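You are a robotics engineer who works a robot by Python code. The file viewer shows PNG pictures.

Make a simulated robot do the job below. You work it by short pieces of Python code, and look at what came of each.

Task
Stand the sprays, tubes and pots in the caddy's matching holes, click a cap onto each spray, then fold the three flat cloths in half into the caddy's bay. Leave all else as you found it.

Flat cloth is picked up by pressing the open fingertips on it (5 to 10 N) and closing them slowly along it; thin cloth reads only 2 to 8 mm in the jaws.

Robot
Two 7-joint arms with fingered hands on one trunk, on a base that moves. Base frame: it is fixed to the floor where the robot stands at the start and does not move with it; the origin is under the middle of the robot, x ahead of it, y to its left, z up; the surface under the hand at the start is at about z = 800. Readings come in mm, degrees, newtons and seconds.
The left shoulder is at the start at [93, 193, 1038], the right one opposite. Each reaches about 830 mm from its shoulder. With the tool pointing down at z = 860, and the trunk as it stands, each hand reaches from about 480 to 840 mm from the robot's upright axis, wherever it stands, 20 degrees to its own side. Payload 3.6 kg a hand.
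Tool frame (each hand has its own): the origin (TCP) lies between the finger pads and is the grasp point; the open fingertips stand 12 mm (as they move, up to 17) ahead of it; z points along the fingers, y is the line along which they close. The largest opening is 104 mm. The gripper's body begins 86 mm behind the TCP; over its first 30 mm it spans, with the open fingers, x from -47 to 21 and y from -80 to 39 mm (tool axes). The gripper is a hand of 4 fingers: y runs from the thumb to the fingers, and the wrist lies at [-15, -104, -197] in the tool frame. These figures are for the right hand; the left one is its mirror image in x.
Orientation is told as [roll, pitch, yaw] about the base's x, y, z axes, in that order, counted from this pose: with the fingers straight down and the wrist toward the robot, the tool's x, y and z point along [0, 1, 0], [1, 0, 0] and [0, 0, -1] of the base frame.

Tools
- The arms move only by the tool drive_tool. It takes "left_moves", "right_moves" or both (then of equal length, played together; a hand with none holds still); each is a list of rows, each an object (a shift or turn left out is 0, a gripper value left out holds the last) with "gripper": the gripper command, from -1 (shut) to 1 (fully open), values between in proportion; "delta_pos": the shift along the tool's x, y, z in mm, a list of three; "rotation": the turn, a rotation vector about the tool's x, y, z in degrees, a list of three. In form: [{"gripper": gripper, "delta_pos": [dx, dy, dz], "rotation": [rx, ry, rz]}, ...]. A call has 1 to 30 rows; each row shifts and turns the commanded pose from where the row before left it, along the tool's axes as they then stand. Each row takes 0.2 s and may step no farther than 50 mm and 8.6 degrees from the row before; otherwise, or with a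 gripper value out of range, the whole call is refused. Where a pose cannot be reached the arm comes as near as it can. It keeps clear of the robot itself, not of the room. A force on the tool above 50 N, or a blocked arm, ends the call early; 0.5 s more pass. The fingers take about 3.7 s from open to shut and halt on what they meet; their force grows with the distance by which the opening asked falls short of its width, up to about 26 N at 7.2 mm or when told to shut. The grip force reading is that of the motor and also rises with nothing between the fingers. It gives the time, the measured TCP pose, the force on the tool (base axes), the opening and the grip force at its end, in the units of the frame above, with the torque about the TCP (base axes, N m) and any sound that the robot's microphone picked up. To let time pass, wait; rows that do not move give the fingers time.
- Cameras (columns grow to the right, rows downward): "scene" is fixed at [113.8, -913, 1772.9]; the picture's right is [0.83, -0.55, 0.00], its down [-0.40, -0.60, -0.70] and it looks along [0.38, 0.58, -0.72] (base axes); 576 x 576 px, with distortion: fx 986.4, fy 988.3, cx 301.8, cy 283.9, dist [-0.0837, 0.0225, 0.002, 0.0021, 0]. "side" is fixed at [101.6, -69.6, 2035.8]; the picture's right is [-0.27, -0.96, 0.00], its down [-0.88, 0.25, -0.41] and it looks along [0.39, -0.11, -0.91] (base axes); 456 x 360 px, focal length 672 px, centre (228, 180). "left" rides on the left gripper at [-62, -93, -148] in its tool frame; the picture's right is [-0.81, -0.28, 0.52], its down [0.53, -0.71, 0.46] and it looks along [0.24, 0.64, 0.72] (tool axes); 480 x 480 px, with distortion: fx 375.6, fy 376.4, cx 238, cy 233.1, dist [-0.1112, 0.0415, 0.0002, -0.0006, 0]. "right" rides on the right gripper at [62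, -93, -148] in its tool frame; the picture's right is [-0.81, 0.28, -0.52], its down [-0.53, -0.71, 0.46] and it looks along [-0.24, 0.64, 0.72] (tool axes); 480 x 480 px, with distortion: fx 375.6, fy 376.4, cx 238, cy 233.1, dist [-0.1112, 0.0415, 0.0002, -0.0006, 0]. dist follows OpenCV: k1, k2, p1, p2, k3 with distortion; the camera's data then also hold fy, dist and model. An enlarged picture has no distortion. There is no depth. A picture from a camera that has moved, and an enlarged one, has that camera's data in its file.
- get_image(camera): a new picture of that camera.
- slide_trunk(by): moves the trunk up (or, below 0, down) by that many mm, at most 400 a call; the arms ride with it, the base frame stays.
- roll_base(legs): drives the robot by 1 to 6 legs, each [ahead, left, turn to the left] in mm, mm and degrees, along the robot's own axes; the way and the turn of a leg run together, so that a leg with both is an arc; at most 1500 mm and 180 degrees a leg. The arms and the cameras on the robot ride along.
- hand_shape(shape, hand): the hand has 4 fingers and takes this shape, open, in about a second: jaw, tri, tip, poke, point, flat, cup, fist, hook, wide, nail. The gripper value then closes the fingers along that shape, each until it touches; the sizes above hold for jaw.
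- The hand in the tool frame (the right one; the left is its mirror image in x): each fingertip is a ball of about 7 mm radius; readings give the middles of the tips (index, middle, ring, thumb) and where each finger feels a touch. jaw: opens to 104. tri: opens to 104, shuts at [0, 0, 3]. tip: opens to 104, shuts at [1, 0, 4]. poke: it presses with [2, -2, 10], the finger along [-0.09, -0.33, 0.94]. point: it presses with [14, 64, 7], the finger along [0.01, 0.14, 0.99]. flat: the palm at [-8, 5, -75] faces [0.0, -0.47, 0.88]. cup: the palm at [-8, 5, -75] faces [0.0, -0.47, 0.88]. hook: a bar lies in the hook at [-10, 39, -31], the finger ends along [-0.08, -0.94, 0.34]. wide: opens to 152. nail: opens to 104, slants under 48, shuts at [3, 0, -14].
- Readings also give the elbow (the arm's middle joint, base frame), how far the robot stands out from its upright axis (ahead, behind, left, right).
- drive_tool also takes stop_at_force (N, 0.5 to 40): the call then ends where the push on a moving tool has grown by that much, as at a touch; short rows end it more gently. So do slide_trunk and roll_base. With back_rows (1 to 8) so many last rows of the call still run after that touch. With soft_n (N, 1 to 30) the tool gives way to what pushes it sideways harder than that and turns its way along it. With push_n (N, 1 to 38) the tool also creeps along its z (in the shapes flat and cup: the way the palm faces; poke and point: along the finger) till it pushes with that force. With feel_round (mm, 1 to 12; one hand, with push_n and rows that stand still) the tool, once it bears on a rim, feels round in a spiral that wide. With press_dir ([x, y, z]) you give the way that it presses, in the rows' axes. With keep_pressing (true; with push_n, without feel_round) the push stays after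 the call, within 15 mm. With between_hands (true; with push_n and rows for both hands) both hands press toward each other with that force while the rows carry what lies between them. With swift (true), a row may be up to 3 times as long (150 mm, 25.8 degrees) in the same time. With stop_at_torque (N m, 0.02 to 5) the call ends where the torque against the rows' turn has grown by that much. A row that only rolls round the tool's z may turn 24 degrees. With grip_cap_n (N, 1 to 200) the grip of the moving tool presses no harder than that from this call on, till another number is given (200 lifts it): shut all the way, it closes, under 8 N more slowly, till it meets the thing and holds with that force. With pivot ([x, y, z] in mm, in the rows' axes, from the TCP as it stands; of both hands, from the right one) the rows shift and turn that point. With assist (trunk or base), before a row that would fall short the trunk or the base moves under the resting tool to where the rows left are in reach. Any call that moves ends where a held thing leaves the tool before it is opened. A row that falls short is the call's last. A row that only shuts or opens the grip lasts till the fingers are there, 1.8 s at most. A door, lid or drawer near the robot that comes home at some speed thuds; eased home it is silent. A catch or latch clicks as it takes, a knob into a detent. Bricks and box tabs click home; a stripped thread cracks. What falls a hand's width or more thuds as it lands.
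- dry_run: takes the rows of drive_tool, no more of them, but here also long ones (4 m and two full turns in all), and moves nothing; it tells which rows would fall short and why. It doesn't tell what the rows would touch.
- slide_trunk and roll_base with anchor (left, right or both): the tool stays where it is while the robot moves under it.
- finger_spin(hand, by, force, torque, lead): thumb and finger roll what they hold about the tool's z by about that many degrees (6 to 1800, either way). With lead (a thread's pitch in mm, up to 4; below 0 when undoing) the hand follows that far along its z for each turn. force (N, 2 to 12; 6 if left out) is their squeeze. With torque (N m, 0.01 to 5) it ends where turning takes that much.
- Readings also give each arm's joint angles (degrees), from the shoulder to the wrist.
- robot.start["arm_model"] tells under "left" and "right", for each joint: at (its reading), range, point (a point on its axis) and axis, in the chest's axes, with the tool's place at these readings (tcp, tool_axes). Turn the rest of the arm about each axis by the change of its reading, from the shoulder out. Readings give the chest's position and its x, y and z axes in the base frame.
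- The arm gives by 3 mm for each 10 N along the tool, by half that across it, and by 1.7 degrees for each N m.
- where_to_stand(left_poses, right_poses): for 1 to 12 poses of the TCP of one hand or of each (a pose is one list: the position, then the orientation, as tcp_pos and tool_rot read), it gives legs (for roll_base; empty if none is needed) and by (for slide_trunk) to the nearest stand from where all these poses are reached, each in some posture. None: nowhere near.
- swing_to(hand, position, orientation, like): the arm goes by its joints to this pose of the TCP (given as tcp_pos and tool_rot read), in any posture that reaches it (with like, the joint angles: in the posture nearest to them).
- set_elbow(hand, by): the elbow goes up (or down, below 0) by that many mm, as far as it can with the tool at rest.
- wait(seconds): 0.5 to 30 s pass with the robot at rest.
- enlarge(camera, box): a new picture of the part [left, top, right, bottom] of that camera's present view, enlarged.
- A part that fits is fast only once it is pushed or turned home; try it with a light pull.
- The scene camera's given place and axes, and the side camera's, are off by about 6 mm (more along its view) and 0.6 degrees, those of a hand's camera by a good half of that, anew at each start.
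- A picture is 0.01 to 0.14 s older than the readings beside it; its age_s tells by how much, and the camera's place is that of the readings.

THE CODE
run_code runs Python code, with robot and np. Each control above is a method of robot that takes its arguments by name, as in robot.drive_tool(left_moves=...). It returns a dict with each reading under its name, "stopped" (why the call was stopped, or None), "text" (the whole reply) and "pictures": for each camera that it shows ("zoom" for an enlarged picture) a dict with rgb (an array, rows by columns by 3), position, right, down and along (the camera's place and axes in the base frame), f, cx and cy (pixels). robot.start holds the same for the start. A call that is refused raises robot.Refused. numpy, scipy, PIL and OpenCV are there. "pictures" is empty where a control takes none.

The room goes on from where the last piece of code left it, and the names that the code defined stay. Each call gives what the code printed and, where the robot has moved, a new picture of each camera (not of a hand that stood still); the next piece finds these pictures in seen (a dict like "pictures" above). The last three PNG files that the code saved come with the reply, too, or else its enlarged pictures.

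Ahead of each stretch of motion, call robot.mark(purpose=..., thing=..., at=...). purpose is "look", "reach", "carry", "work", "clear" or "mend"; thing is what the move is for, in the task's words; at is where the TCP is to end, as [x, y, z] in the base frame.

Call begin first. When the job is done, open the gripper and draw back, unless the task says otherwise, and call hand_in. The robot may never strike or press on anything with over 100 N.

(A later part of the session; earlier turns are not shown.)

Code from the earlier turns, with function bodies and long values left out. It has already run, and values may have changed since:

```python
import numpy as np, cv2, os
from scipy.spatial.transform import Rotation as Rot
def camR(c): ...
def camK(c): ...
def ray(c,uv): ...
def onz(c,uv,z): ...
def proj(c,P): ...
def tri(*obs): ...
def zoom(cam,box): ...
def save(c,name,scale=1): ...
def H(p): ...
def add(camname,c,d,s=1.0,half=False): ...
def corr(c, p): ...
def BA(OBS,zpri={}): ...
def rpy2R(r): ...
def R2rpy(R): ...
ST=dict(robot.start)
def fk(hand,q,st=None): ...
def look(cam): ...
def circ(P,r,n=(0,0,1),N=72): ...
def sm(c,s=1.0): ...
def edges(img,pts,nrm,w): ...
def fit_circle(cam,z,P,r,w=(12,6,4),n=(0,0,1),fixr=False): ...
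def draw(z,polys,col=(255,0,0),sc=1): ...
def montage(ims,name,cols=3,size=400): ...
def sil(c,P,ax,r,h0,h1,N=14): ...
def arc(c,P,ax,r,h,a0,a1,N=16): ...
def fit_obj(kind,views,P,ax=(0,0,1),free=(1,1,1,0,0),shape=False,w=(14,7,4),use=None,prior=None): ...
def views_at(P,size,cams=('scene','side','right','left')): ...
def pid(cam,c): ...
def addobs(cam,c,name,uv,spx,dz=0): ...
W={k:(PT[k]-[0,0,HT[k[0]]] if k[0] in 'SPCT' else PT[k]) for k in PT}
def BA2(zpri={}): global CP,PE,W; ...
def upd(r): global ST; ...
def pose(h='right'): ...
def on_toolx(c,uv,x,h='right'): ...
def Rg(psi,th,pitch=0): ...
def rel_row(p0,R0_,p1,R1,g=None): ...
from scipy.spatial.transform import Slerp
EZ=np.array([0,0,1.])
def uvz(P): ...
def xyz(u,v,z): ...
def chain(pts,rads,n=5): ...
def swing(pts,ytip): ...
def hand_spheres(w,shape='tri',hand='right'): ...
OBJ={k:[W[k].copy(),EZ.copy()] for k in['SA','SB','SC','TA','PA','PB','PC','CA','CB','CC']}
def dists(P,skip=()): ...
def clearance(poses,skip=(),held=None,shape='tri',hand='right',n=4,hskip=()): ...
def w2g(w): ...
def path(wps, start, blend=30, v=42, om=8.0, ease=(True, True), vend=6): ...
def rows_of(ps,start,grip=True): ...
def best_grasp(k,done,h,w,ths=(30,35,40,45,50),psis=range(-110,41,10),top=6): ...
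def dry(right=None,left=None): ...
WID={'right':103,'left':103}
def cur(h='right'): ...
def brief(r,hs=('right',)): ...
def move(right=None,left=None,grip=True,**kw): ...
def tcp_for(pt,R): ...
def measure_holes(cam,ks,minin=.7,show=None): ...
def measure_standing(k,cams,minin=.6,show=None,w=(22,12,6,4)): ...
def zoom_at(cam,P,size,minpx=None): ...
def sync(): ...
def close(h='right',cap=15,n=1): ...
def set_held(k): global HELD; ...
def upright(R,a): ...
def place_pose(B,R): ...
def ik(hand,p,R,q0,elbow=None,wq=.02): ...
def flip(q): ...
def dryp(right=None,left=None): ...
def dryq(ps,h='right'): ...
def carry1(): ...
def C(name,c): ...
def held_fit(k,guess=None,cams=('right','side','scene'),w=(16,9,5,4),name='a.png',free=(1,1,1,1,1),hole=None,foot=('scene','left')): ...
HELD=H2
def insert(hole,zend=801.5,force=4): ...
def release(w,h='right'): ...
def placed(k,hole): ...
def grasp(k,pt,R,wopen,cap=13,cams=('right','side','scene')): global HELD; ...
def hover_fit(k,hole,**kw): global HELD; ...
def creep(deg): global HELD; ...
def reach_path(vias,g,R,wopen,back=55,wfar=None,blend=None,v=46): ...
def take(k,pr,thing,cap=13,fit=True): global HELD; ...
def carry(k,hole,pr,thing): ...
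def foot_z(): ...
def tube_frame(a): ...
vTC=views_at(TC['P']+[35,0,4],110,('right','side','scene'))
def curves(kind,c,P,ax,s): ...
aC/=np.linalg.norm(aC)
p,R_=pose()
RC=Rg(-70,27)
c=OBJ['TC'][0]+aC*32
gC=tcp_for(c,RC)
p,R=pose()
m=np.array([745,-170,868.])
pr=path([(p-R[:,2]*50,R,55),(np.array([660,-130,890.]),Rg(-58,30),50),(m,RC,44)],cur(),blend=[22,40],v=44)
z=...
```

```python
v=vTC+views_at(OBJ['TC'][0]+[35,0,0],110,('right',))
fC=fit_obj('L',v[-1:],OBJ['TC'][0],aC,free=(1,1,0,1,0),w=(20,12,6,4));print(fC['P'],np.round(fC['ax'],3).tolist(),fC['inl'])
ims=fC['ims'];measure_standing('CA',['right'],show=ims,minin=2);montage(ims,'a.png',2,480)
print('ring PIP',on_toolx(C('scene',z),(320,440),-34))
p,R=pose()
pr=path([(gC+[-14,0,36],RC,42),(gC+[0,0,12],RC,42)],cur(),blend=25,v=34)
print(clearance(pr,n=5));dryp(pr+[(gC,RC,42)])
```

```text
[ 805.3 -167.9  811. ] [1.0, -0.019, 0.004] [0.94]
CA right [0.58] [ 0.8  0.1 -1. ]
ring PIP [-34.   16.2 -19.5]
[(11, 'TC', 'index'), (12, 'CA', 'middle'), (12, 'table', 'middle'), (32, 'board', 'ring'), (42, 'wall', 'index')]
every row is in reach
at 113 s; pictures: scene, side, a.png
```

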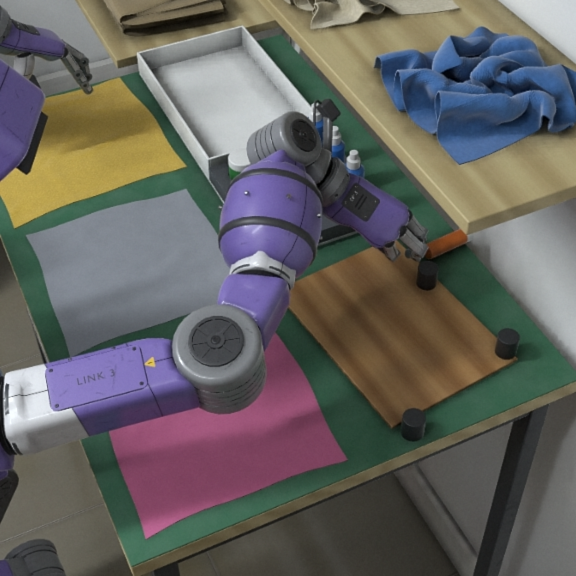

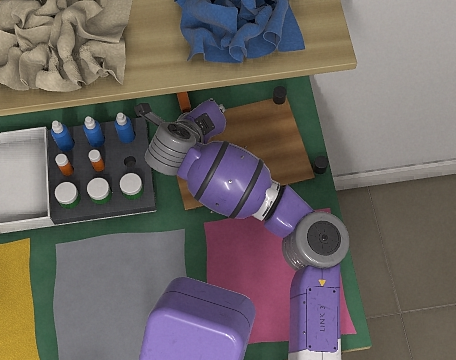

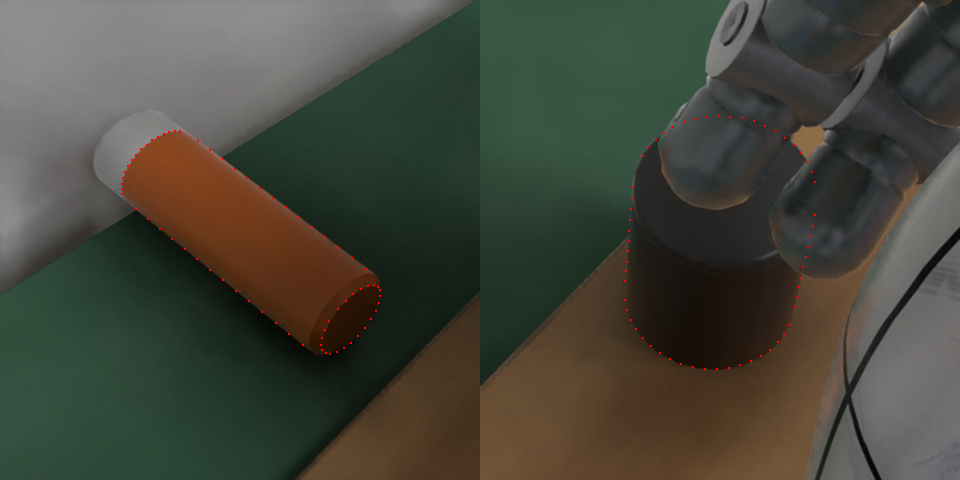

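```python
OBJ['TC'][0]=np.array([805.3,-168.2,811.]);c=OBJ['TC'][0]+aC*32;c[2]=812.8;gC=tcp_for(c,RC)
pr=path([(gC+[-14,0,42],RC,42),(gC+[0,0,12],RC,42)],cur(),blend=25,v=34)
r=move(pr)
r=move([(gC+[0,0,d],RC,42) for d in(8,4,0)],grip=False,stop_at_force=3);print(gC)
p,R=pose();print(np.array(ST['right_fingertips'])@R.T+p)
montage([z_ for n,z_ in views_at(p,140,('right','scene','side'))],'a.png',3,520)
```

```text
t=115.0 stopped=None
 right p=[835.5, -169.6, 826.4] rot=[26.9, 0.1, -69.9] F=[0.4, 0.2, 0.1] T=[-0.01, 0.05, -0.04] w=43.4 gf=0.1 elbow=[430.0, -196.0, 957.0] q=[133.9, 5.9, -77.6, 30.1, 40.7, -77.7, 104.2]
  right joints allow a turn about the tool's z of: [0.0, -80.0]
t=116.1 stopped=None
 right p=[836.7, -169.0, 815.6] rot=[27.1, -0.1, -69.9] F=[0.9, 0.0, 1.8] T=[-0.02, 0.03, 0.01] w=43.7 gf=0.1 elbow=[431.0, -196.0, 951.0] q=[132.8, 5.9, -77.7, 30.3, 40.0, -76.9, 105.1]
  right_touch: [None, [-12.1, 25.9, 11.4], None, None]
  right joints allow a turn about the tool's z of: [0.0, -80.0]
[ 836.2 -169.2  815.6]
[[ 854.8 -190.8  816.4]
 [ 841.1 -197.3  809.4]
 [ 789.7 -178.1  853.9]
 [ 827.7 -141.3  812.7]]
at 116 s; pictures: scene, right, side, a.png
```

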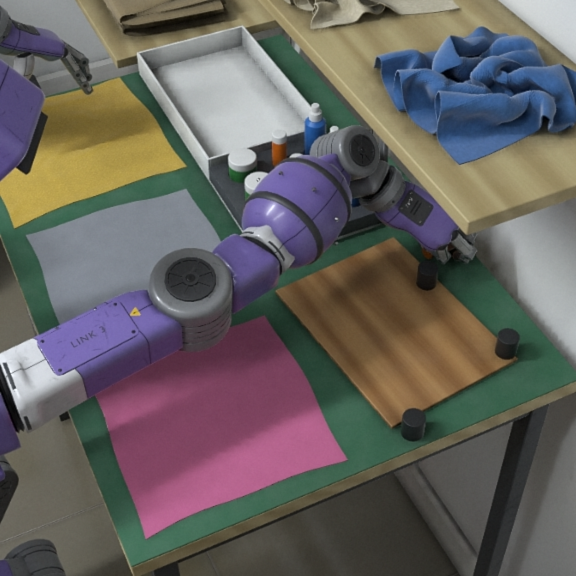

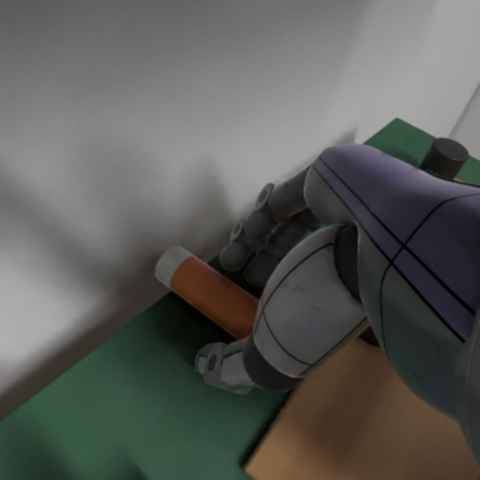

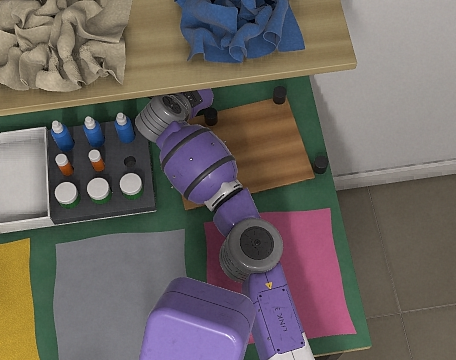

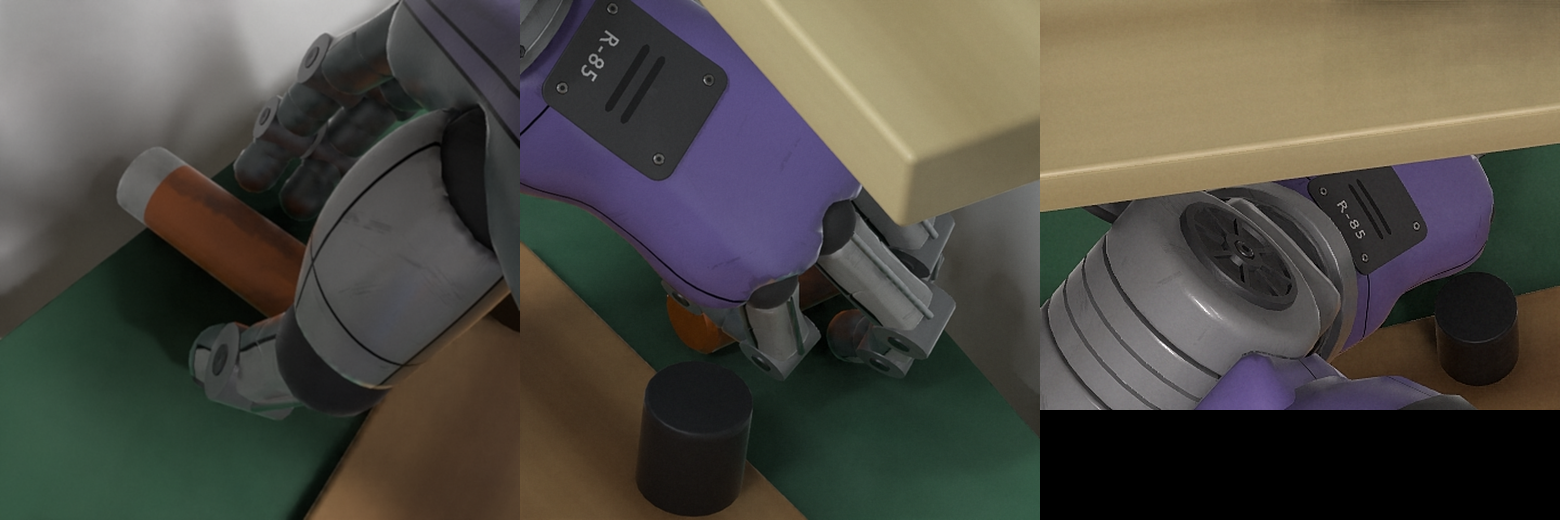

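```python
p,R=pose()
r=upd(robot.drive_tool(right_moves=[{'delta_pos':(R.T@np.array([0,.5,1.2])).tolist(),'gripper':w2g(38)},{'gripper':-1}],grip_cap_n=13));brief(r);WID['right']=r['right_gripper_width'];print(r['right_fingertips'])
p,R=pose();print(np.array(ST['right_fingertips'])@R.T+p)
montage([z_ for n,z_ in views_at(p,140,('right','scene'))],'a.png',2,560)
```

```text
t=117.5 stopped=None
 right p=[836.7, -169.4, 817.7] rot=[27.1, 0.0, -70.0] F=[-0.6, -1.3, 2.6] T=[-0.03, 0.04, -0.04] w=23.8 gf=12.0 elbow=[431.0, -194.0, 953.0] q=[133.0, 5.5, -77.6, 29.6, 40.1, -76.9, 104.8]
  right_touch: [[7.7, 14.3, 5.6], [-8.5, 11.8, 3.0], None, [-0.8, -8.1, 1.7]]
  right joints allow a turn about the tool's z of: [0.0, -80.0]
[[7.8, 18.6, 2.7], [-9.0, 17.2, 3.1], [-24.8, -4.6, -64.4], [1.3, -12.4, 0.7]]
[[ 850.7 -184.1  818.8]
 [ 836.4 -187.8  810.8]
 [ 786.8 -182.7  863.7]
 [ 833.8 -157.2  817.7]]
at 117 s; pictures: scene, right, side, a.png
```

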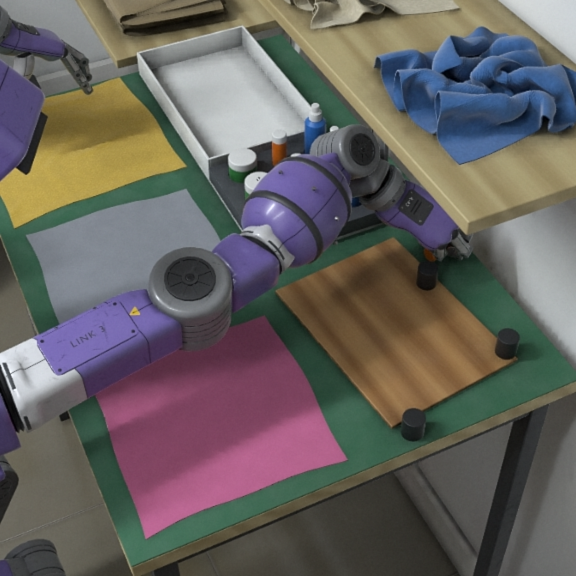

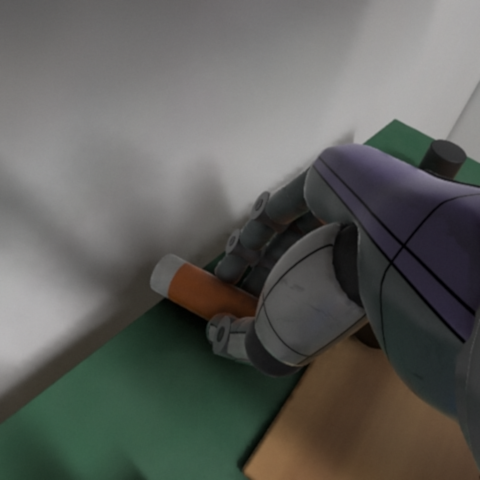

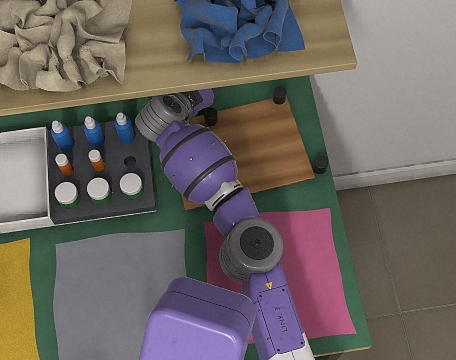

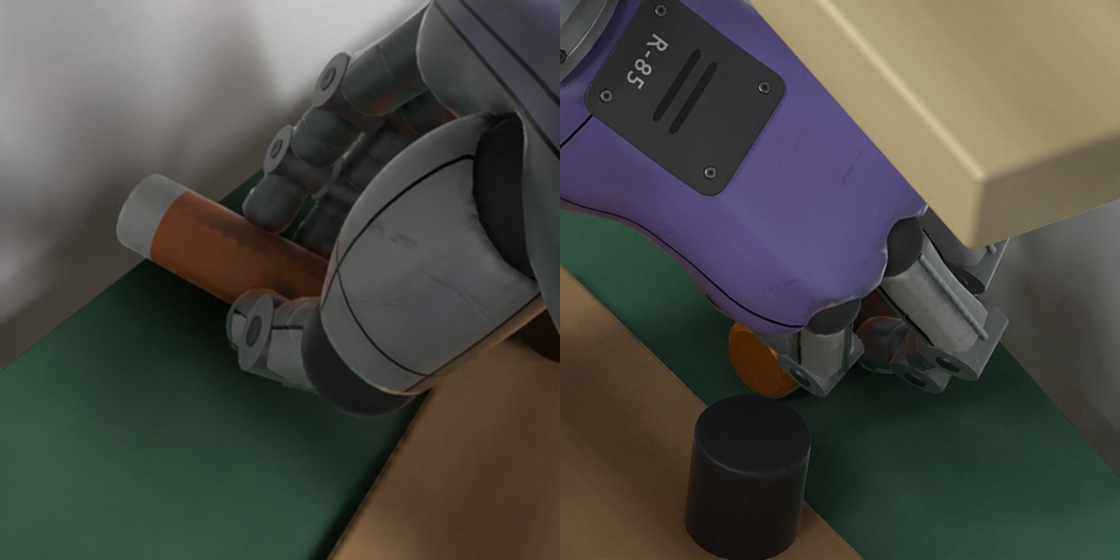

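```python
v=views_at(p,120,('right','scene'))
a0=np.array([np.cos(np.radians(8)),np.sin(np.radians(8)),0])
fC=fit_obj('L',v,np.array([837,-171,811.])-a0*32,a0,free=(1,1,1,1,1),w=(24,14,7,4));print(fC['P'],np.round(fC['ax'],3).tolist(),fC['inl'])
montage(fC['ims'],'a.png',2,560)
```

```text
[ 805.7 -174.4  809.6] [0.993, 0.118, 0.013] [0.38, 0.37]
at 117 s; pictures: a.png
```

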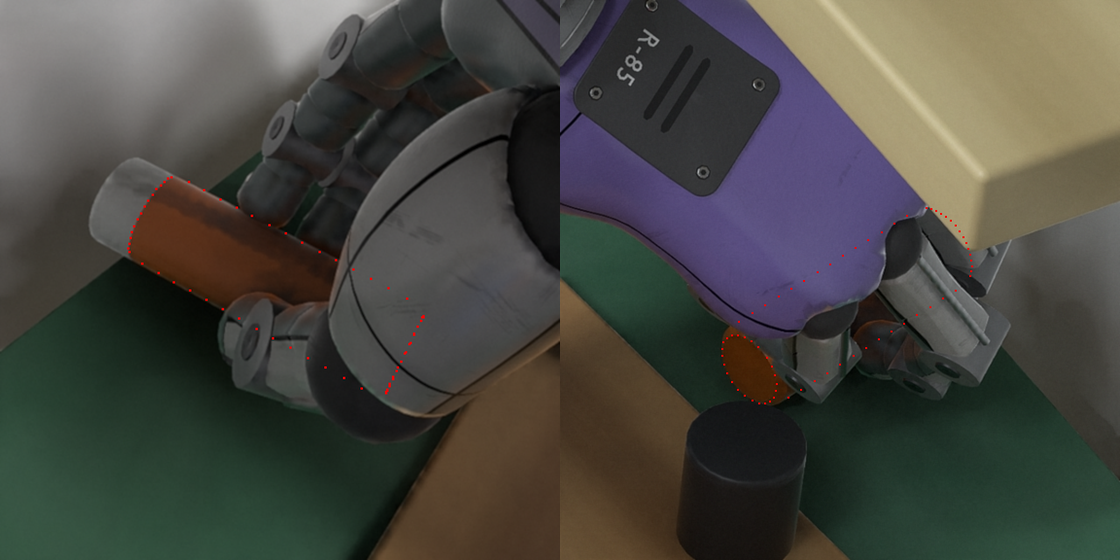

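```python
OBJ['TC']=[np.array([805.7,-174.4,810.7]),np.array([.993,.118,0])/np.hypot(.993,.118)];set_held('TC')
def level_pose(center,heading,h=39):
    p,R=pose();a=R@HELD[2];t=np.array([np.cos(np.radians(heading)),np.sin(np.radians(heading)),0])
    Rz=Rot.from_euler('z',heading-np.degrees(np.arctan2(a[1],a[0])),degrees=True).as_matrix();R2=Rz@R;a=R2@HELD[2]
    ax=np.cross(a,t);R2=Rot.from_rotvec(ax).as_matrix()@R2
    return np.array(center,float)-R2@(HELD[1]+HELD[2]*h),R2
lay,Rl=level_pose([672,-280,816.8],85);print(lay,R2rpy(Rl))
p,R=pose();sl=Slerp([0,1],Rot.from_matrix([R,Rl]))
pr=path([(p+[-10,3,42],R),(np.array([725,-185,868.]),sl(.35).as_matrix()),(lay+[0,4,30],Rl),(lay+[0,0,7],Rl)],cur(),blend=[20,50,20],v=40)
for q in pr: print(q[0],R2rpy(q[1]),clearance([q],skip=('TC',),held=HELD,n=3))
dryp(pr)
R2_=Rg(-5,-33);g2=tcp_for([672+26*np.cos(np.radians(85)),-280+26,819],R2_);print(clearance([(g2,R2_,36)],skip=('TC',)))
```

```text
[ 670.  -287.5  823.8] [27.1  0.   8.2]
[ 833.7 -168.5  830.2] [ 27.1   0.  -70. ] [(12, 'held-table', ''), (13, 'CA', 'ring'), (15, 'table', 'middle')]
[ 823.4 -167.6  854.9] [ 27.1   0.  -68.8] [(25, 'CA', 'ring'), (25, 'held-CA', ''), (34, 'held-board', '')]
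[ 794.6 -172.3  862.3] [ 27.1   0.  -61.4] [(16, 'held-CA', ''), (21, 'CA', 'middle'), (41, 'held-board', '')]
[ 766.9 -177.6  864.5] [ 27.1   0.  -53.8] [(14, 'CA', 'middle'), (19, 'held-CA', ''), (43, 'held-board', '')]
[ 744.5 -185.6  865.5] [ 27.1   0.  -46.2] [(16, 'CA', 'middle'), (21, 'held-CA', ''), (44, 'held-board', '')]
[ 727.6 -196.3  865.3] [ 27.1   0.  -38.6] [(21, 'CA', 'middle'), (24, 'held-CA', ''), (44, 'held-board', '')]
[ 714.5 -208.7  864.2] [ 27.1   0.  -31.1] [(25, 'held-CA', ''), (30, 'CA', 'index'), (43, 'held-board', '')]
[ 704.4 -222.4  862.6] [ 27.1   0.  -23.5] [(27, 'held-CA', ''), (36, 'CA', 'index'), (41, 'held-board', '')]
[ 696.1 -236.7  860.5] [ 27.1   0.  -15.9] [(33, 'held-CA', ''), (39, 'held-board', ''), (42, 'board', 'middle')]
[ 688.1 -251.2  858.5] [27.1  0.  -8.3] [(37, 'held-board', ''), (40, 'board', 'middle'), (40, 'held-table', '')]
[ 680.2 -265.2  856.4] [27.1  0.  -1. ] [(35, 'held-board', ''), (38, 'board', 'middle'), (38, 'held-table', '')]
[ 674.1 -276.6  852.5] [27.1  0.   4.6] [(31, 'held-board', ''), (34, 'board', 'middle'), (34, 'held-table', '')]
[ 670.3 -285.3  840.7] [27.1 -0.   8. ] [(19, 'held-board', ''), (22, 'held-table', ''), (23, 'board', 'middle')]
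[ 670.  -287.5  830.8] [27.1  0.   8.2] [(10, 'held-board', ''), (12, 'held-table', ''), (13, 'board', 'middle')]
every row is in reach
[(3, 'board', 'index'), (6, 'table', 'index'), (37, 'CA', 'index'), (76, 'PA', 'cam')]
at 117 s; pictures: scene, side
```

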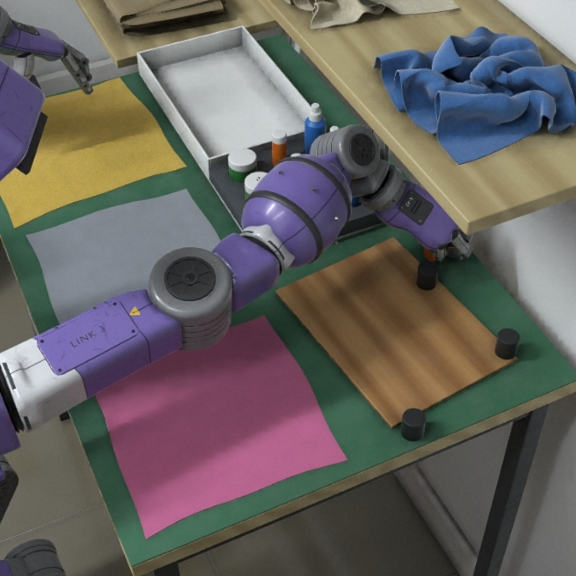

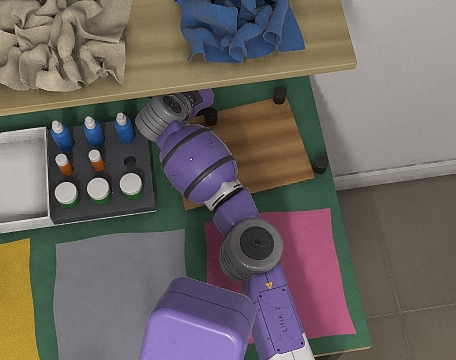

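```python
pr=path([(p+[-10,5,48],R),(np.array([722,-180,872.]),sl(.35).as_matrix()),(lay+[0,4,30],Rl),(lay+[0,0,7],Rl)],cur(),blend=[20,50,20],v=40)
robot.mark(purpose='carry',thing='tube',at=lay.tolist())
r=move(pr,grip=False)
p,R=pose();v=views_at(p,120,('right','scene','side'))
fC=fit_obj('L',v,R@HELD[1]+p,R@HELD[2],free=(1,1,1,1,1),w=(24,14,7,4));print(fC['P'],np.round(fC['ax'],3).tolist(),fC['inl'],fC['P']-(R@HELD[1]+p))
montage(fC['ims'],'a.png',3,520)
```

```text
t=118.6 stopped=stopped in row 3 (right hand): the held thing left the tool; the commanded pose is now the measured one
 right p=[803.0, -166.4, 864.0] rot=[26.9, -0.1, -63.5] F=[0.3, 0.0, 0.0] T=[-0.02, 0.03, 0.0] w=4.8 gf=0.0 elbow=[422.0, -263.1, 968.0] q=[135.9, 18.2, -78.0, 54.7, 44.6, -85.6, 105.8]
  right joints allow a turn about the tool's z of: [20.0, -130.0]
  stopped in row 3 (right hand): the held thing left the tool; the commanded pose is now the measured one
[ 767.6 -182.1  865.2] [0.934, 0.356, -0.002] [0.15, 0.22, 0.25] [-5.2 -7.2  8.1]
at 119 s; pictures: scene, right, side, a.png
```

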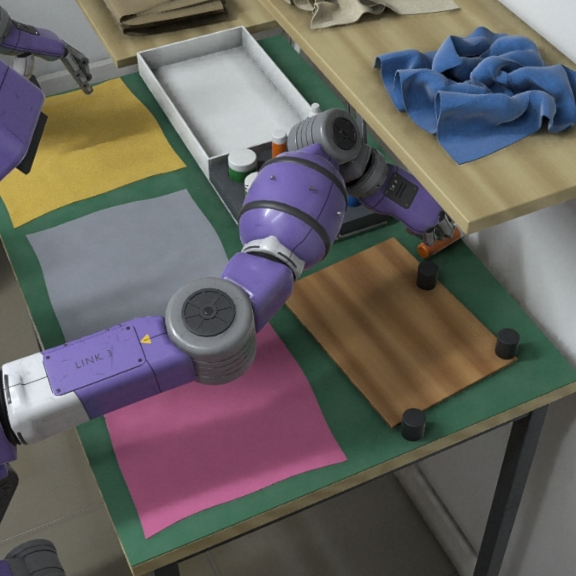

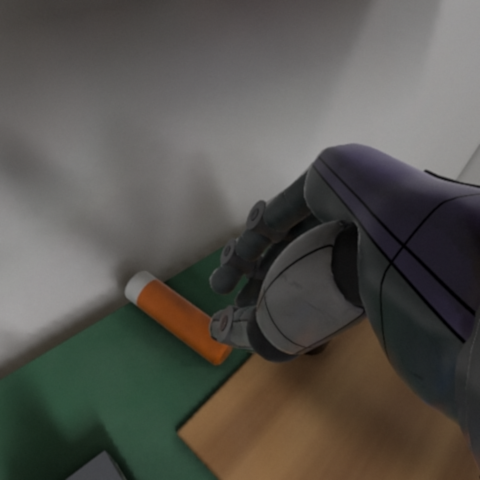

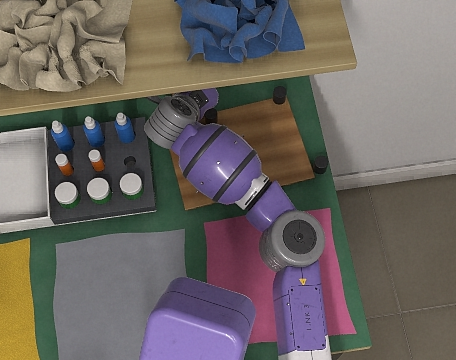

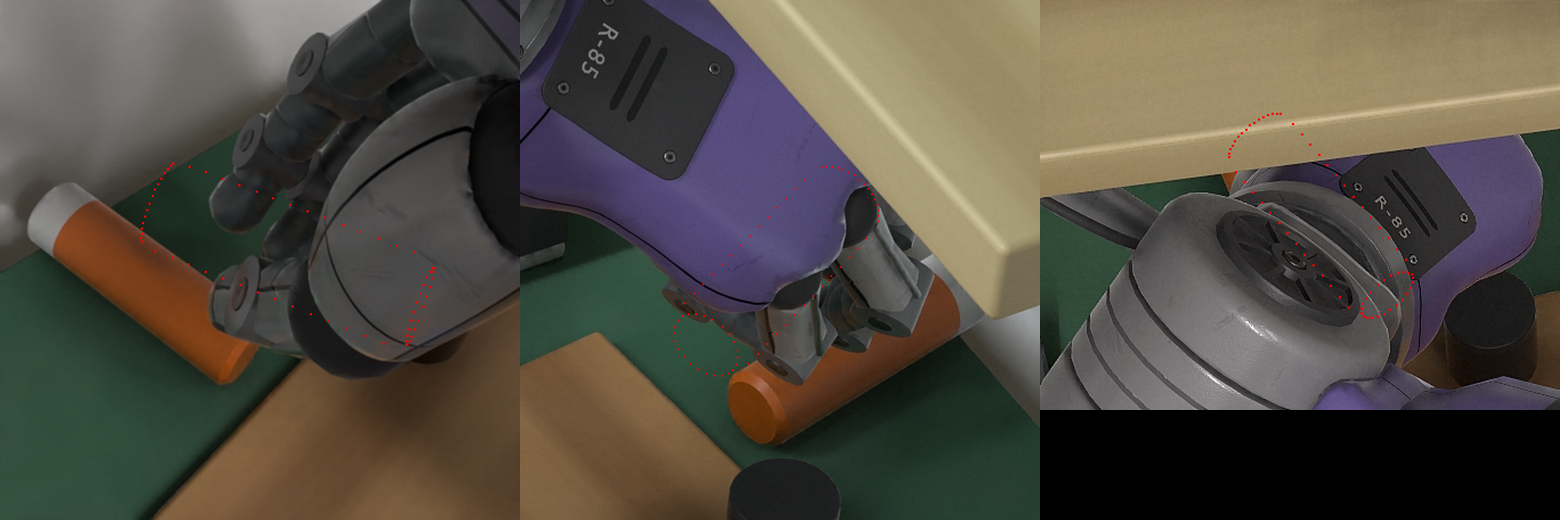

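```python
WID['right']=5
v=views_at([835,-170,811],120,('right','scene'))
fC=fit_obj('L',v,[799,-171,811],[1,.05,0],free=(1,1,1,1,1),w=(30,16,8,4));print(fC['P'],np.round(fC['ax'],3).tolist(),fC['inl'])
montage(fC['ims'],'a.png',2,560)
aC=fC['ax']*[1,1,0];aC/=np.linalg.norm(aC);OBJ['TC']=[np.r_[fC['P'][:2],811.],aC]
sh=fk('right',ST['right_joint angles'])[2][1];print(sh,np.linalg.norm(gC+RC@[-15,-104,-197]-sh))
TIPS=lambda y:np.array([[9,y,3.5],[-9,y,3.3],[0,-y,2.7]])
for psi in(-76,-70):
  for th in(16,20,24):
    for pit in(-4,-7):
        R=Rg(psi,th,pit);c=OBJ['TC'][0]+aC*33;g=tcp_for(c,R);g[2]+=809.2-(TIPS(18)@R.T+g)[:,2].min()
        print(psi,th,pit,(TIPS(18)@R.T+g)[:,2],(TIPS(27)@R.T+g)[:,2],round(np.linalg.norm(g+R@[-15,-104,-197]-sh)),clearance([(g,R,40)],skip=('TC','table'),n=3))
```

```text
[ 801.2 -165.   810.2] [0.994, 0.11, 0.007] [0.81, 0.75]
[ 117.9 -192.2  937. ] 594.2534510358458
-76 16 -4 [814.  809.2 809.7] [814.6 809.8 809.1] 636 [(15, 'CA', 'ring'), (23, 'SB', 'palm'), (26, 'board', 'ring')]
-76 16 -7 [815.3 810.6 809.2] [816.4 811.6 808.1] 635 [(15, 'CA', 'ring'), (15, 'SB', 'palm'), (26, 'board', 'ring')]
-76 20 -4 [815.2 809.2 810.3] [815.8 809.8 809.7] 623 [(11, 'CA', 'ring'), (24, 'board', 'ring'), (25, 'SB', 'palm')]
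-76 20 -7 [815.9 810.  809.2] [817.  811.1 808.1] 622 [(13, 'CA', 'ring'), (18, 'SB', 'palm'), (23, 'board', 'ring')]
-76 24 -4 [816.3 809.2 810.9] [816.9 809.8 810.3] 610 [(8, 'CA', 'ring'), (21, 'board', 'ring'), (28, 'SB', 'palm')]
-76 24 -7 [816.5 809.4 809.2] [817.6 810.5 808.1] 609 [(9, 'CA', 'ring'), (20, 'board', 'ring'), (22, 'SB', 'palm')]
-70 16 -4 [814.  809.2 809.7] [814.6 809.8 809.1] 624 [(16, 'CA', 'ring'), (26, 'board', 'ring'), (30, 'SB', 'palm')]
-70 16 -7 [815.3 810.6 809.2] [816.4 811.6 808.1] 623 [(17, 'CA', 'ring'), (23, 'SB', 'palm'), (26, 'board', 'ring')]
-70 20 -4 [815.2 809.2 810.3] [815.8 809.8 809.7] 611 [(13, 'CA', 'ring'), (24, 'board', 'ring'), (34, 'SB', 'palm')]
-70 20 -7 [815.9 810.  809.2] [817.  811.1 808.1] 609 [(13, 'CA', 'ring'), (23, 'board', 'ring'), (28, 'SB', 'palm')]
-70 24 -4 [816.3 809.2 810.9] [816.9 809.8 810.3] 599 [(10, 'CA', 'ring'), (22, 'board', 'ring'), (38, 'SB', 'palm')]
-70 24 -7 [816.5 809.4 809.2] [817.6 810.5 808.1] 597 [(10, 'CA', 'ring'), (21, 'board', 'ring'), (31, 'SB', 'cam')]
at 119 s; pictures: a.png
```

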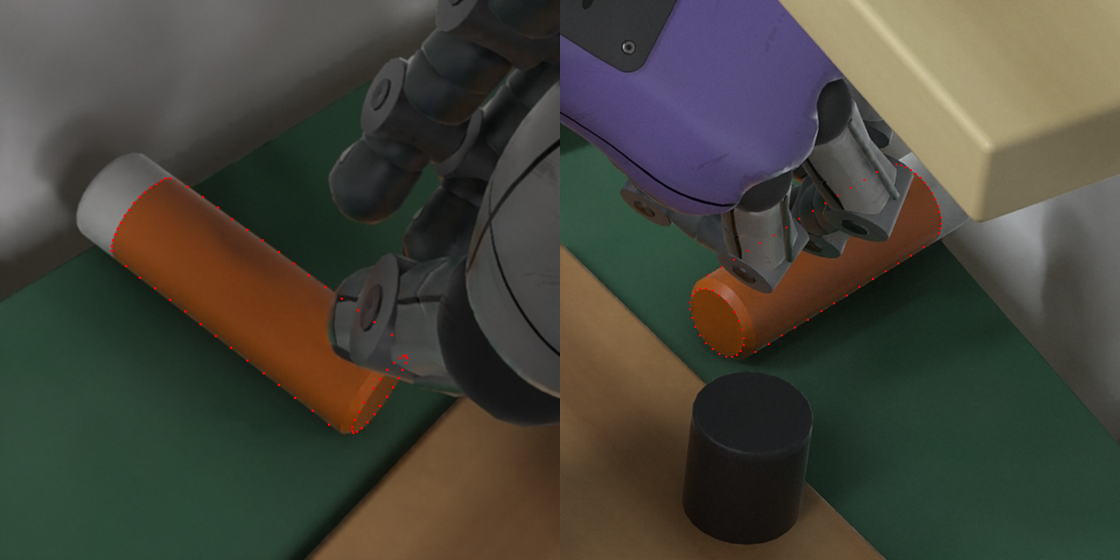

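```python
RC=Rg(-70,22,-5);c=OBJ['TC'][0]+aC*27;gC=tcp_for(c,RC);gC[2]+=809.4-(TIPS(22)@RC.T+gC)[:,2].min()
print(gC,round(np.linalg.norm(gC+RC@[-15,-104,-197]-sh)),clearance([(gC,RC,40)],skip=('TC','table'),n=3))
pr=path([(gC+[-6,0,36],RC,38),(gC+[0,0,11],RC,40)],cur(),blend=14,v=16)
print(len(pr),clearance(pr,n=4))
if dryp(pr+[(gC-[0,0,1],RC,40)]):
    robot.mark(purpose='mend',thing='tube',at=gC.tolist())
    r=upd(robot.drive_tool(right_moves=[dict(rw,gripper=w2g(40)) for rw in rows_of(pr,cur(),False)]));WID['right']=40;brief(r)
    if r['right_gripper_width']>35:
        r=move([(gC+[0,0,d],RC,40) for d in(7,3,0,-.8)],grip=False,stop_at_force=2)
        p,R=pose();print(np.array(ST['right_fingertips'])@R.T+p)
```

```text
[ 827.1 -162.1  813.9] 598 [(6, 'CA', 'ring'), (21, 'board', 'thumb'), (36, 'SB', 'cam')]
7 [(10, 'TC', 'thumb'), (11, 'CA', 'ring'), (12, 'table', 'middle'), (26, 'board', 'thumb')]
every row is in reach
t=120.4 stopped=None
 right p=[827.1, -162.6, 824.7] rot=[21.9, -4.7, -70.1] F=[0.2, -0.3, 0.2] T=[0.02, 0.04, 0.02] w=38.6 gf=0.0 elbow=[429.0, -164.0, 962.0] q=[135.0, 0.0, -81.3, 22.7, 40.1, -79.4, 100.7]
  right joints allow a turn about the tool's z of: [0.0, -90.0]
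t=121.9 stopped=stopped in row 4 (right hand): the force on the tool changed by as much as was asked; the commanded pose now lies on the row's line, as far along as the tool got
 right p=[826.9, -162.4, 815.5] rot=[22.2, -5.1, -70.1] F=[0.2, -0.1, 0.5] T=[0.02, 0.05, -0.02] w=38.6 gf=0.1 elbow=[430.0, -172.0, 955.0] q=[133.8, 1.5, -81.6, 26.1, 39.2, -79.9, 102.8]
  right_touch: [None, None, None, [-4.8, -29.9, 12.3]]
  right joints allow a turn about the tool's z of: [0.0, -90.0]
  stopped in row 4 (right hand): the force on the tool changed by as much as was asked; the commanded pose now lies on the row's line, as far along as the tool got
[[ 845.2 -183.9  817.6]
 [ 830.5 -190.   811.4]
 [ 781.8 -166.8  857.2]
 [ 818.8 -136.   809.8]]
at 122 s; pictures: scene, right, side
```

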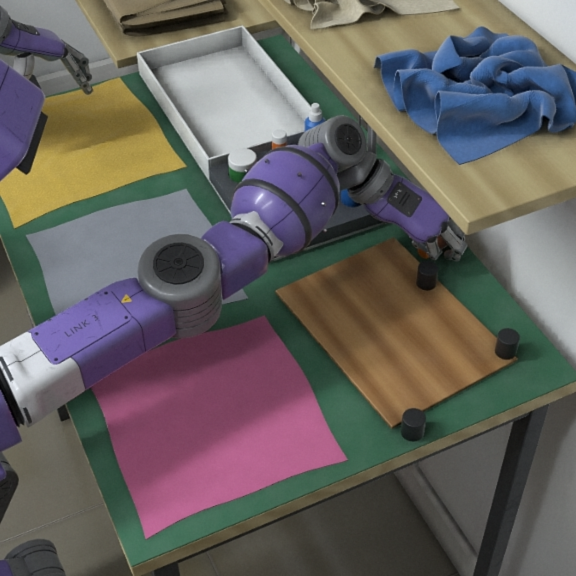

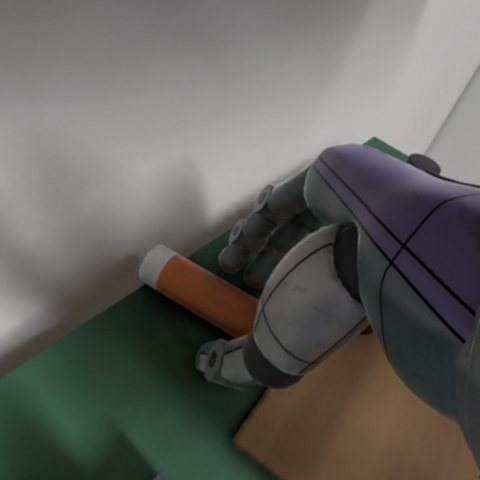

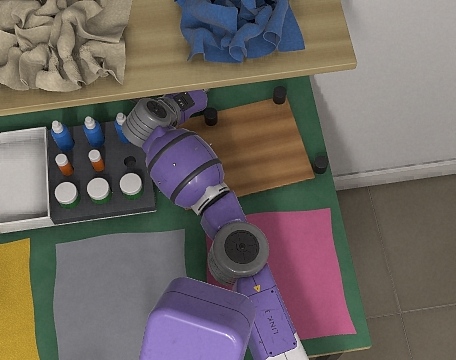

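```python
p,R=pose()
r=upd(robot.drive_tool(right_moves=[{'delta_pos':(R.T@np.array([0,0,-1.2])).tolist(),'gripper':w2g(33)},{'gripper':-1}],grip_cap_n=9));brief(r);WID['right']=r['right_gripper_width'];print(r['right_fingertips'])
p,R=pose();print(np.array(ST['right_fingertips'])@R.T+p)
v=views_at(p,120,('right','scene'))
fC=fit_obj('L',v,OBJ['TC'][0],aC+[0,.08,0],free=(1,1,1,1,1),w=(24,14,7,4));print(fC['P'],np.round(fC['ax'],3).tolist(),fC['inl'])
montage(fC['ims'],'a.png',2,560)
```

```text
t=123.2 stopped=None
 right p=[827.0, -162.2, 814.7] rot=[22.2, -5.2, -70.1] F=[-0.3, 0.2, 0.6] T=[-0.01, -0.01, 0.0] w=26.6 gf=9.1 elbow=[430.0, -172.0, 955.0] q=[133.7, 1.4, -81.6, 26.0, 39.1, -79.8, 102.9]
  right_touch: [[8.5, 14.0, 4.3], [-7.2, 11.5, 1.9], None, [-1.2, -7.9, 1.7]]
  right joints allow a turn about the tool's z of: [0.0, -90.0]
[[8.6, 19.2, 2.7], [-7.3, 17.7, 2.6], [-24.9, -6.1, -63.0], [1.3, -13.6, 1.7]]
[[ 841.9 -177.1  817.2]
 [ 827.7 -181.2  811.2]
 [ 779.4 -168.3  862.9]
 [ 824.2 -148.9  812.4]]
[ 801.3 -169.5  810. ] [0.973, 0.225, 0.044] [0.53, 0.37]
at 123 s; pictures: scene, right, side, a.png
```

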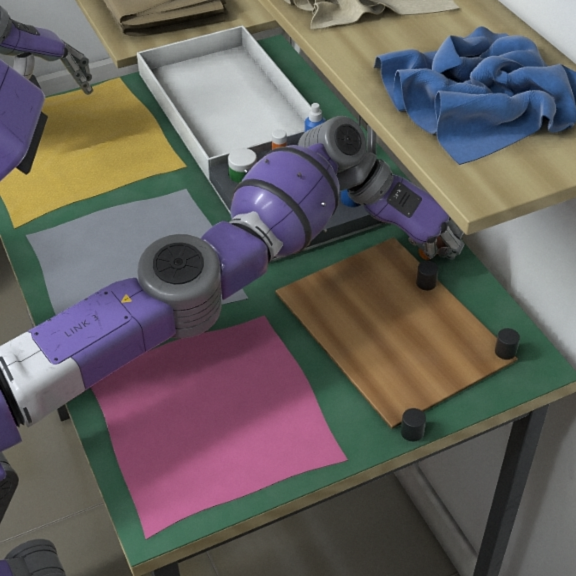

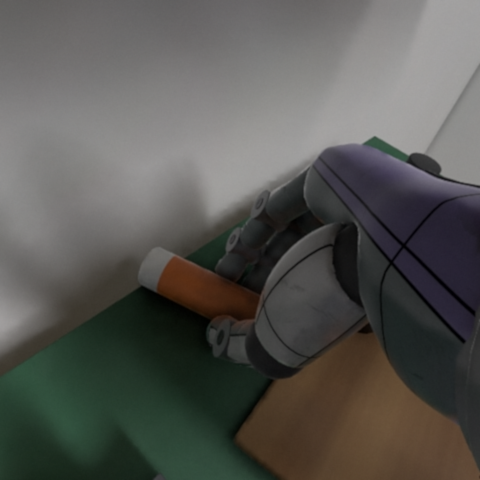

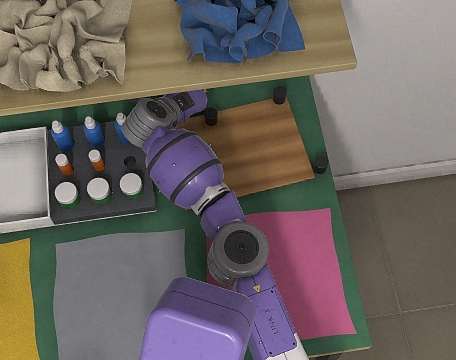

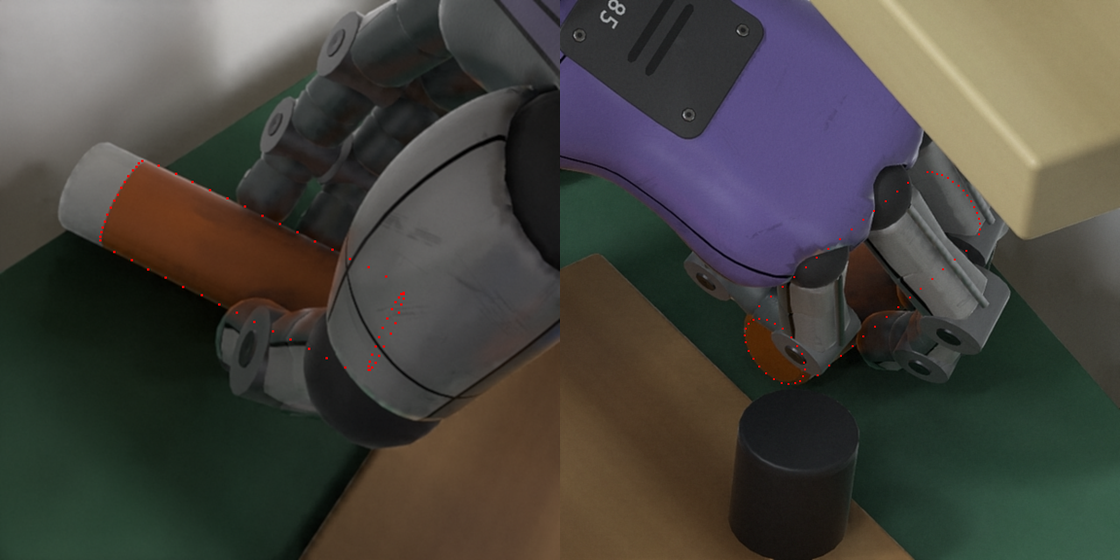

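```python
OBJ['TC']=[fC['P']+[0,0,.4],fC['ax']];set_held('TC')
lay,Rl=level_pose([672,-280,816.8],87);print(lay,R2rpy(Rl))
p,R=pose();sl=Slerp([0,1],Rot.from_matrix([R,Rl]))
w_=WID['right'];st=(p+[-1,0,5],R,w_)
pr=[st]+path([(p+[-8,4,50],R),(np.array([722,-178,870.]),sl(.35).as_matrix()),(lay+[0,4,30],Rl),(lay+[0,0,7],Rl)],st,blend=[20,50,20],v=38)
print(clearance(pr[2:],skip=('TC',),held=HELD,n=5))
if dryp(pr):
    robot.mark(purpose='carry',thing='tube',at=lay.tolist())
    r=move(pr,grip=False)
    p,R=pose();v=views_at(p,120,('right','scene','side'))
    fC=fit_obj('L',v,R@HELD[1]+p,R@HELD[2],free=(1,1,1,1,1),w=(24,14,7,4));print(fC['P'],np.round(fC['ax'],3).tolist(),fC['inl'],fC['P']-(R@HELD[1]+p))
    montage(fC['ims'],'a.png',3,520)
```

```text
[ 670.1 -292.1  820. ] [19.7 -4.9  4.1]
[(10, 'held-board', ''), (11, 'board', 'middle'), (12, 'held-table', ''), (14, 'table', 'middle'), (21, 'CA', 'middle')]
every row is in reach
t=126.5 stopped=None
 right p=[670.4, -292.6, 826.8] rot=[19.8, -5.1, 4.3] F=[0.3, -0.3, 0.2] T=[0.02, 0.07, 0.03] w=24.9 gf=9.2 elbow=[287.0, -456.0, 923.0] q=[123.0, 62.2, -66.8, 85.0, 89.0, -59.7, 22.2]
  right_touch: [[7.9, 14.2, 5.6], [-7.5, 12.0, 1.9], None, [0.7, -9.6, 1.7]]
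  right joints allow a turn about the tool's z of: [120.0, -70.0]
[ 669.3 -318.   825.3] [0.059, 0.998, -0.039] [0.19, 0.24, 0.76] [-1.   1.5  1.7]
at 126 s; pictures: scene, right, side, a.png
```

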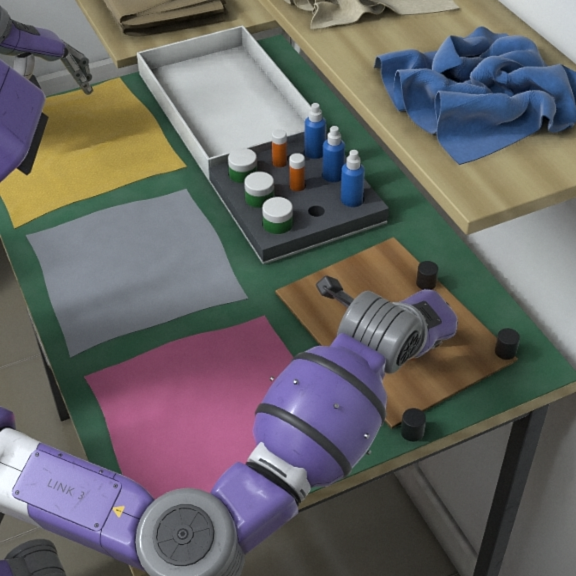

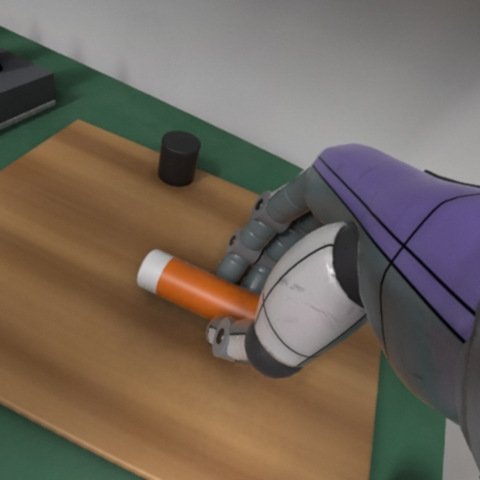

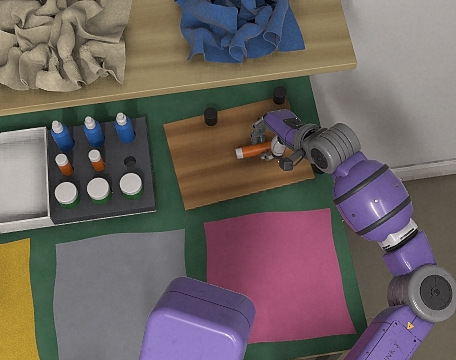

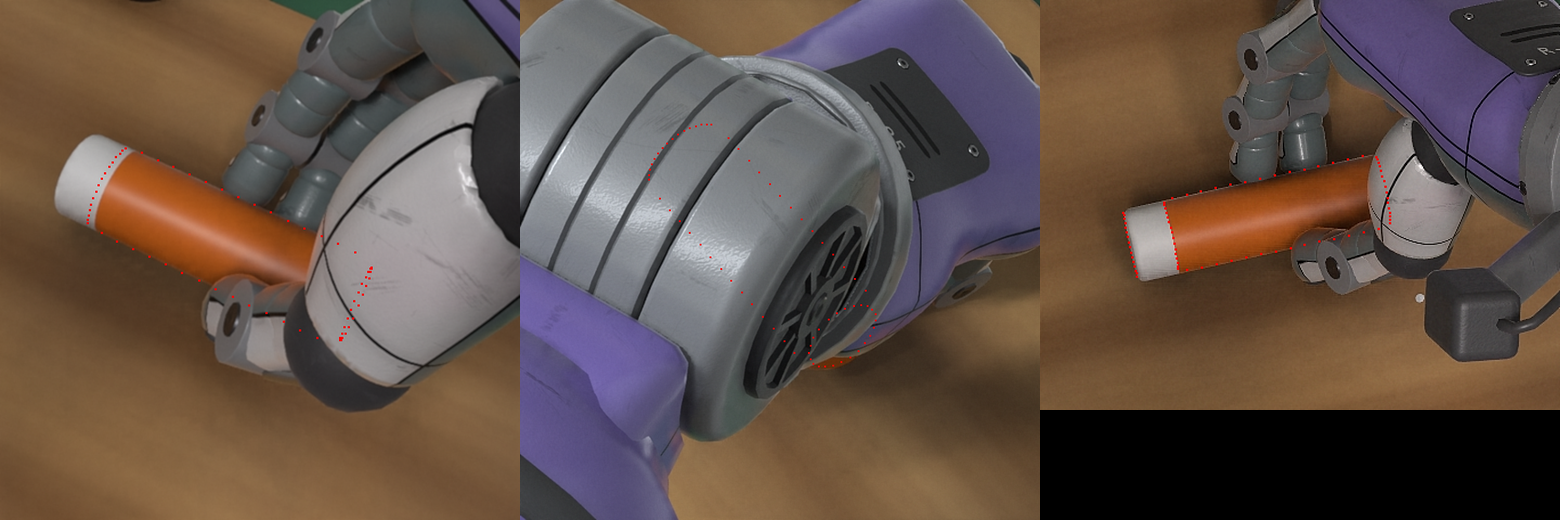

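```python
r=move([(lay+[0,0,d],Rl,w_) for d in(4,1,-1.5)],grip=False,stop_at_force=1.5)
robot.mark(purpose='clear',thing='tube',at=pose()[0].tolist());release(36)
p,R=pose();v=views_at(p,120,('right','side'))
fC=fit_obj('L',v,[669.5,-318.5,816.5],[.059,1,0],free=(1,1,1,1,1),w=(24,14,7,4));print(fC['P'],np.round(fC['ax'],3).tolist(),fC['inl'])
montage(fC['ims'],'a.png',2,520)
for th in(55,60,65):
    out=[]
    for psi in range(-80,-10,8):
        R=Rg(psi,th);g=tcp_for([*W['t2'][:2],805.5+66],R)
        cl=clearance([(g+EZ*d,R,35) for d in(0,20)]+[(g-R[:,2]*25,R,35)],skip=('TC',),n=3);out.append((cl[0][0],th,psi,cl))
    out.sort(key=lambda t:-t[0]);print(*out[:3],sep='\n')
```

```text
t=127.8 stopped=stopped in row 3 (right hand): the force on the tool changed by as much as was asked; the commanded pose now lies on the row's line, as far along as the tool got
 right p=[670.2, -291.8, 820.8] rot=[19.5, -4.8, 4.3] F=[0.3, 0.0, 1.2] T=[-0.03, 0.07, 0.0] w=24.9 gf=9.3 elbow=[287.0, -456.0, 922.0] q=[122.5, 62.1, -66.9, 85.2, 88.4, -59.4, 22.5]
  right_touch: [[8.6, 13.9, 4.8], [-7.2, 12.2, 2.7], None, [0.0, -9.2, 2.0]]
  right joints allow a turn about the tool's z of: [120.0, -70.0]
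  stopped in row 3 (right hand): the force on the tool changed by as much as was asked; the commanded pose now lies on the row's line, as far along as the tool got
open 36.1 [0.5, 0.4, 1.0]
[ 670.2 -317.7  814. ] [0.066, 0.997, 0.027] [0.4, 0.62]
(15, 55, -48, [(15, 'PA', 'thumb'), (15, 'SB', 'index'), (28, 'caddy', 'middle')])
(13, 55, -40, [(13, 'SB', 'index'), (14, 'PA', 'thumb'), (28, 'caddy', 'middle')])
(11, 55, -56, [(11, 'PA', 'ring'), (18, 'SB', 'index'), (28, 'caddy', 'middle')])
(13, 60, -48, [(13, 'PA', 'thumb'), (16, 'SB', 'index'), (26, 'caddy', 'ring')])
(12, 60, -40, [(12, 'PA', 'thumb'), (14, 'SB', 'index'), (26, 'caddy', 'ring')])
(11, 60, -32, [(11, 'SB', 'index'), (12, 'PA', 'thumb'), (26, 'caddy', 'ring')])
(11, 65, -48, [(11, 'PA', 'thumb'), (17, 'SB', 'index'), (22, 'caddy', 'ring')])
(11, 65, -40, [(11, 'PA', 'thumb'), (14, 'SB', 'index'), (22, 'caddy', 'ring')])
(11, 65, -32, [(11, 'PA', 'thumb'), (11, 'SB', 'index'), (22, 'caddy', 'ring')])
at 129 s; pictures: scene, right, side, a.png
```

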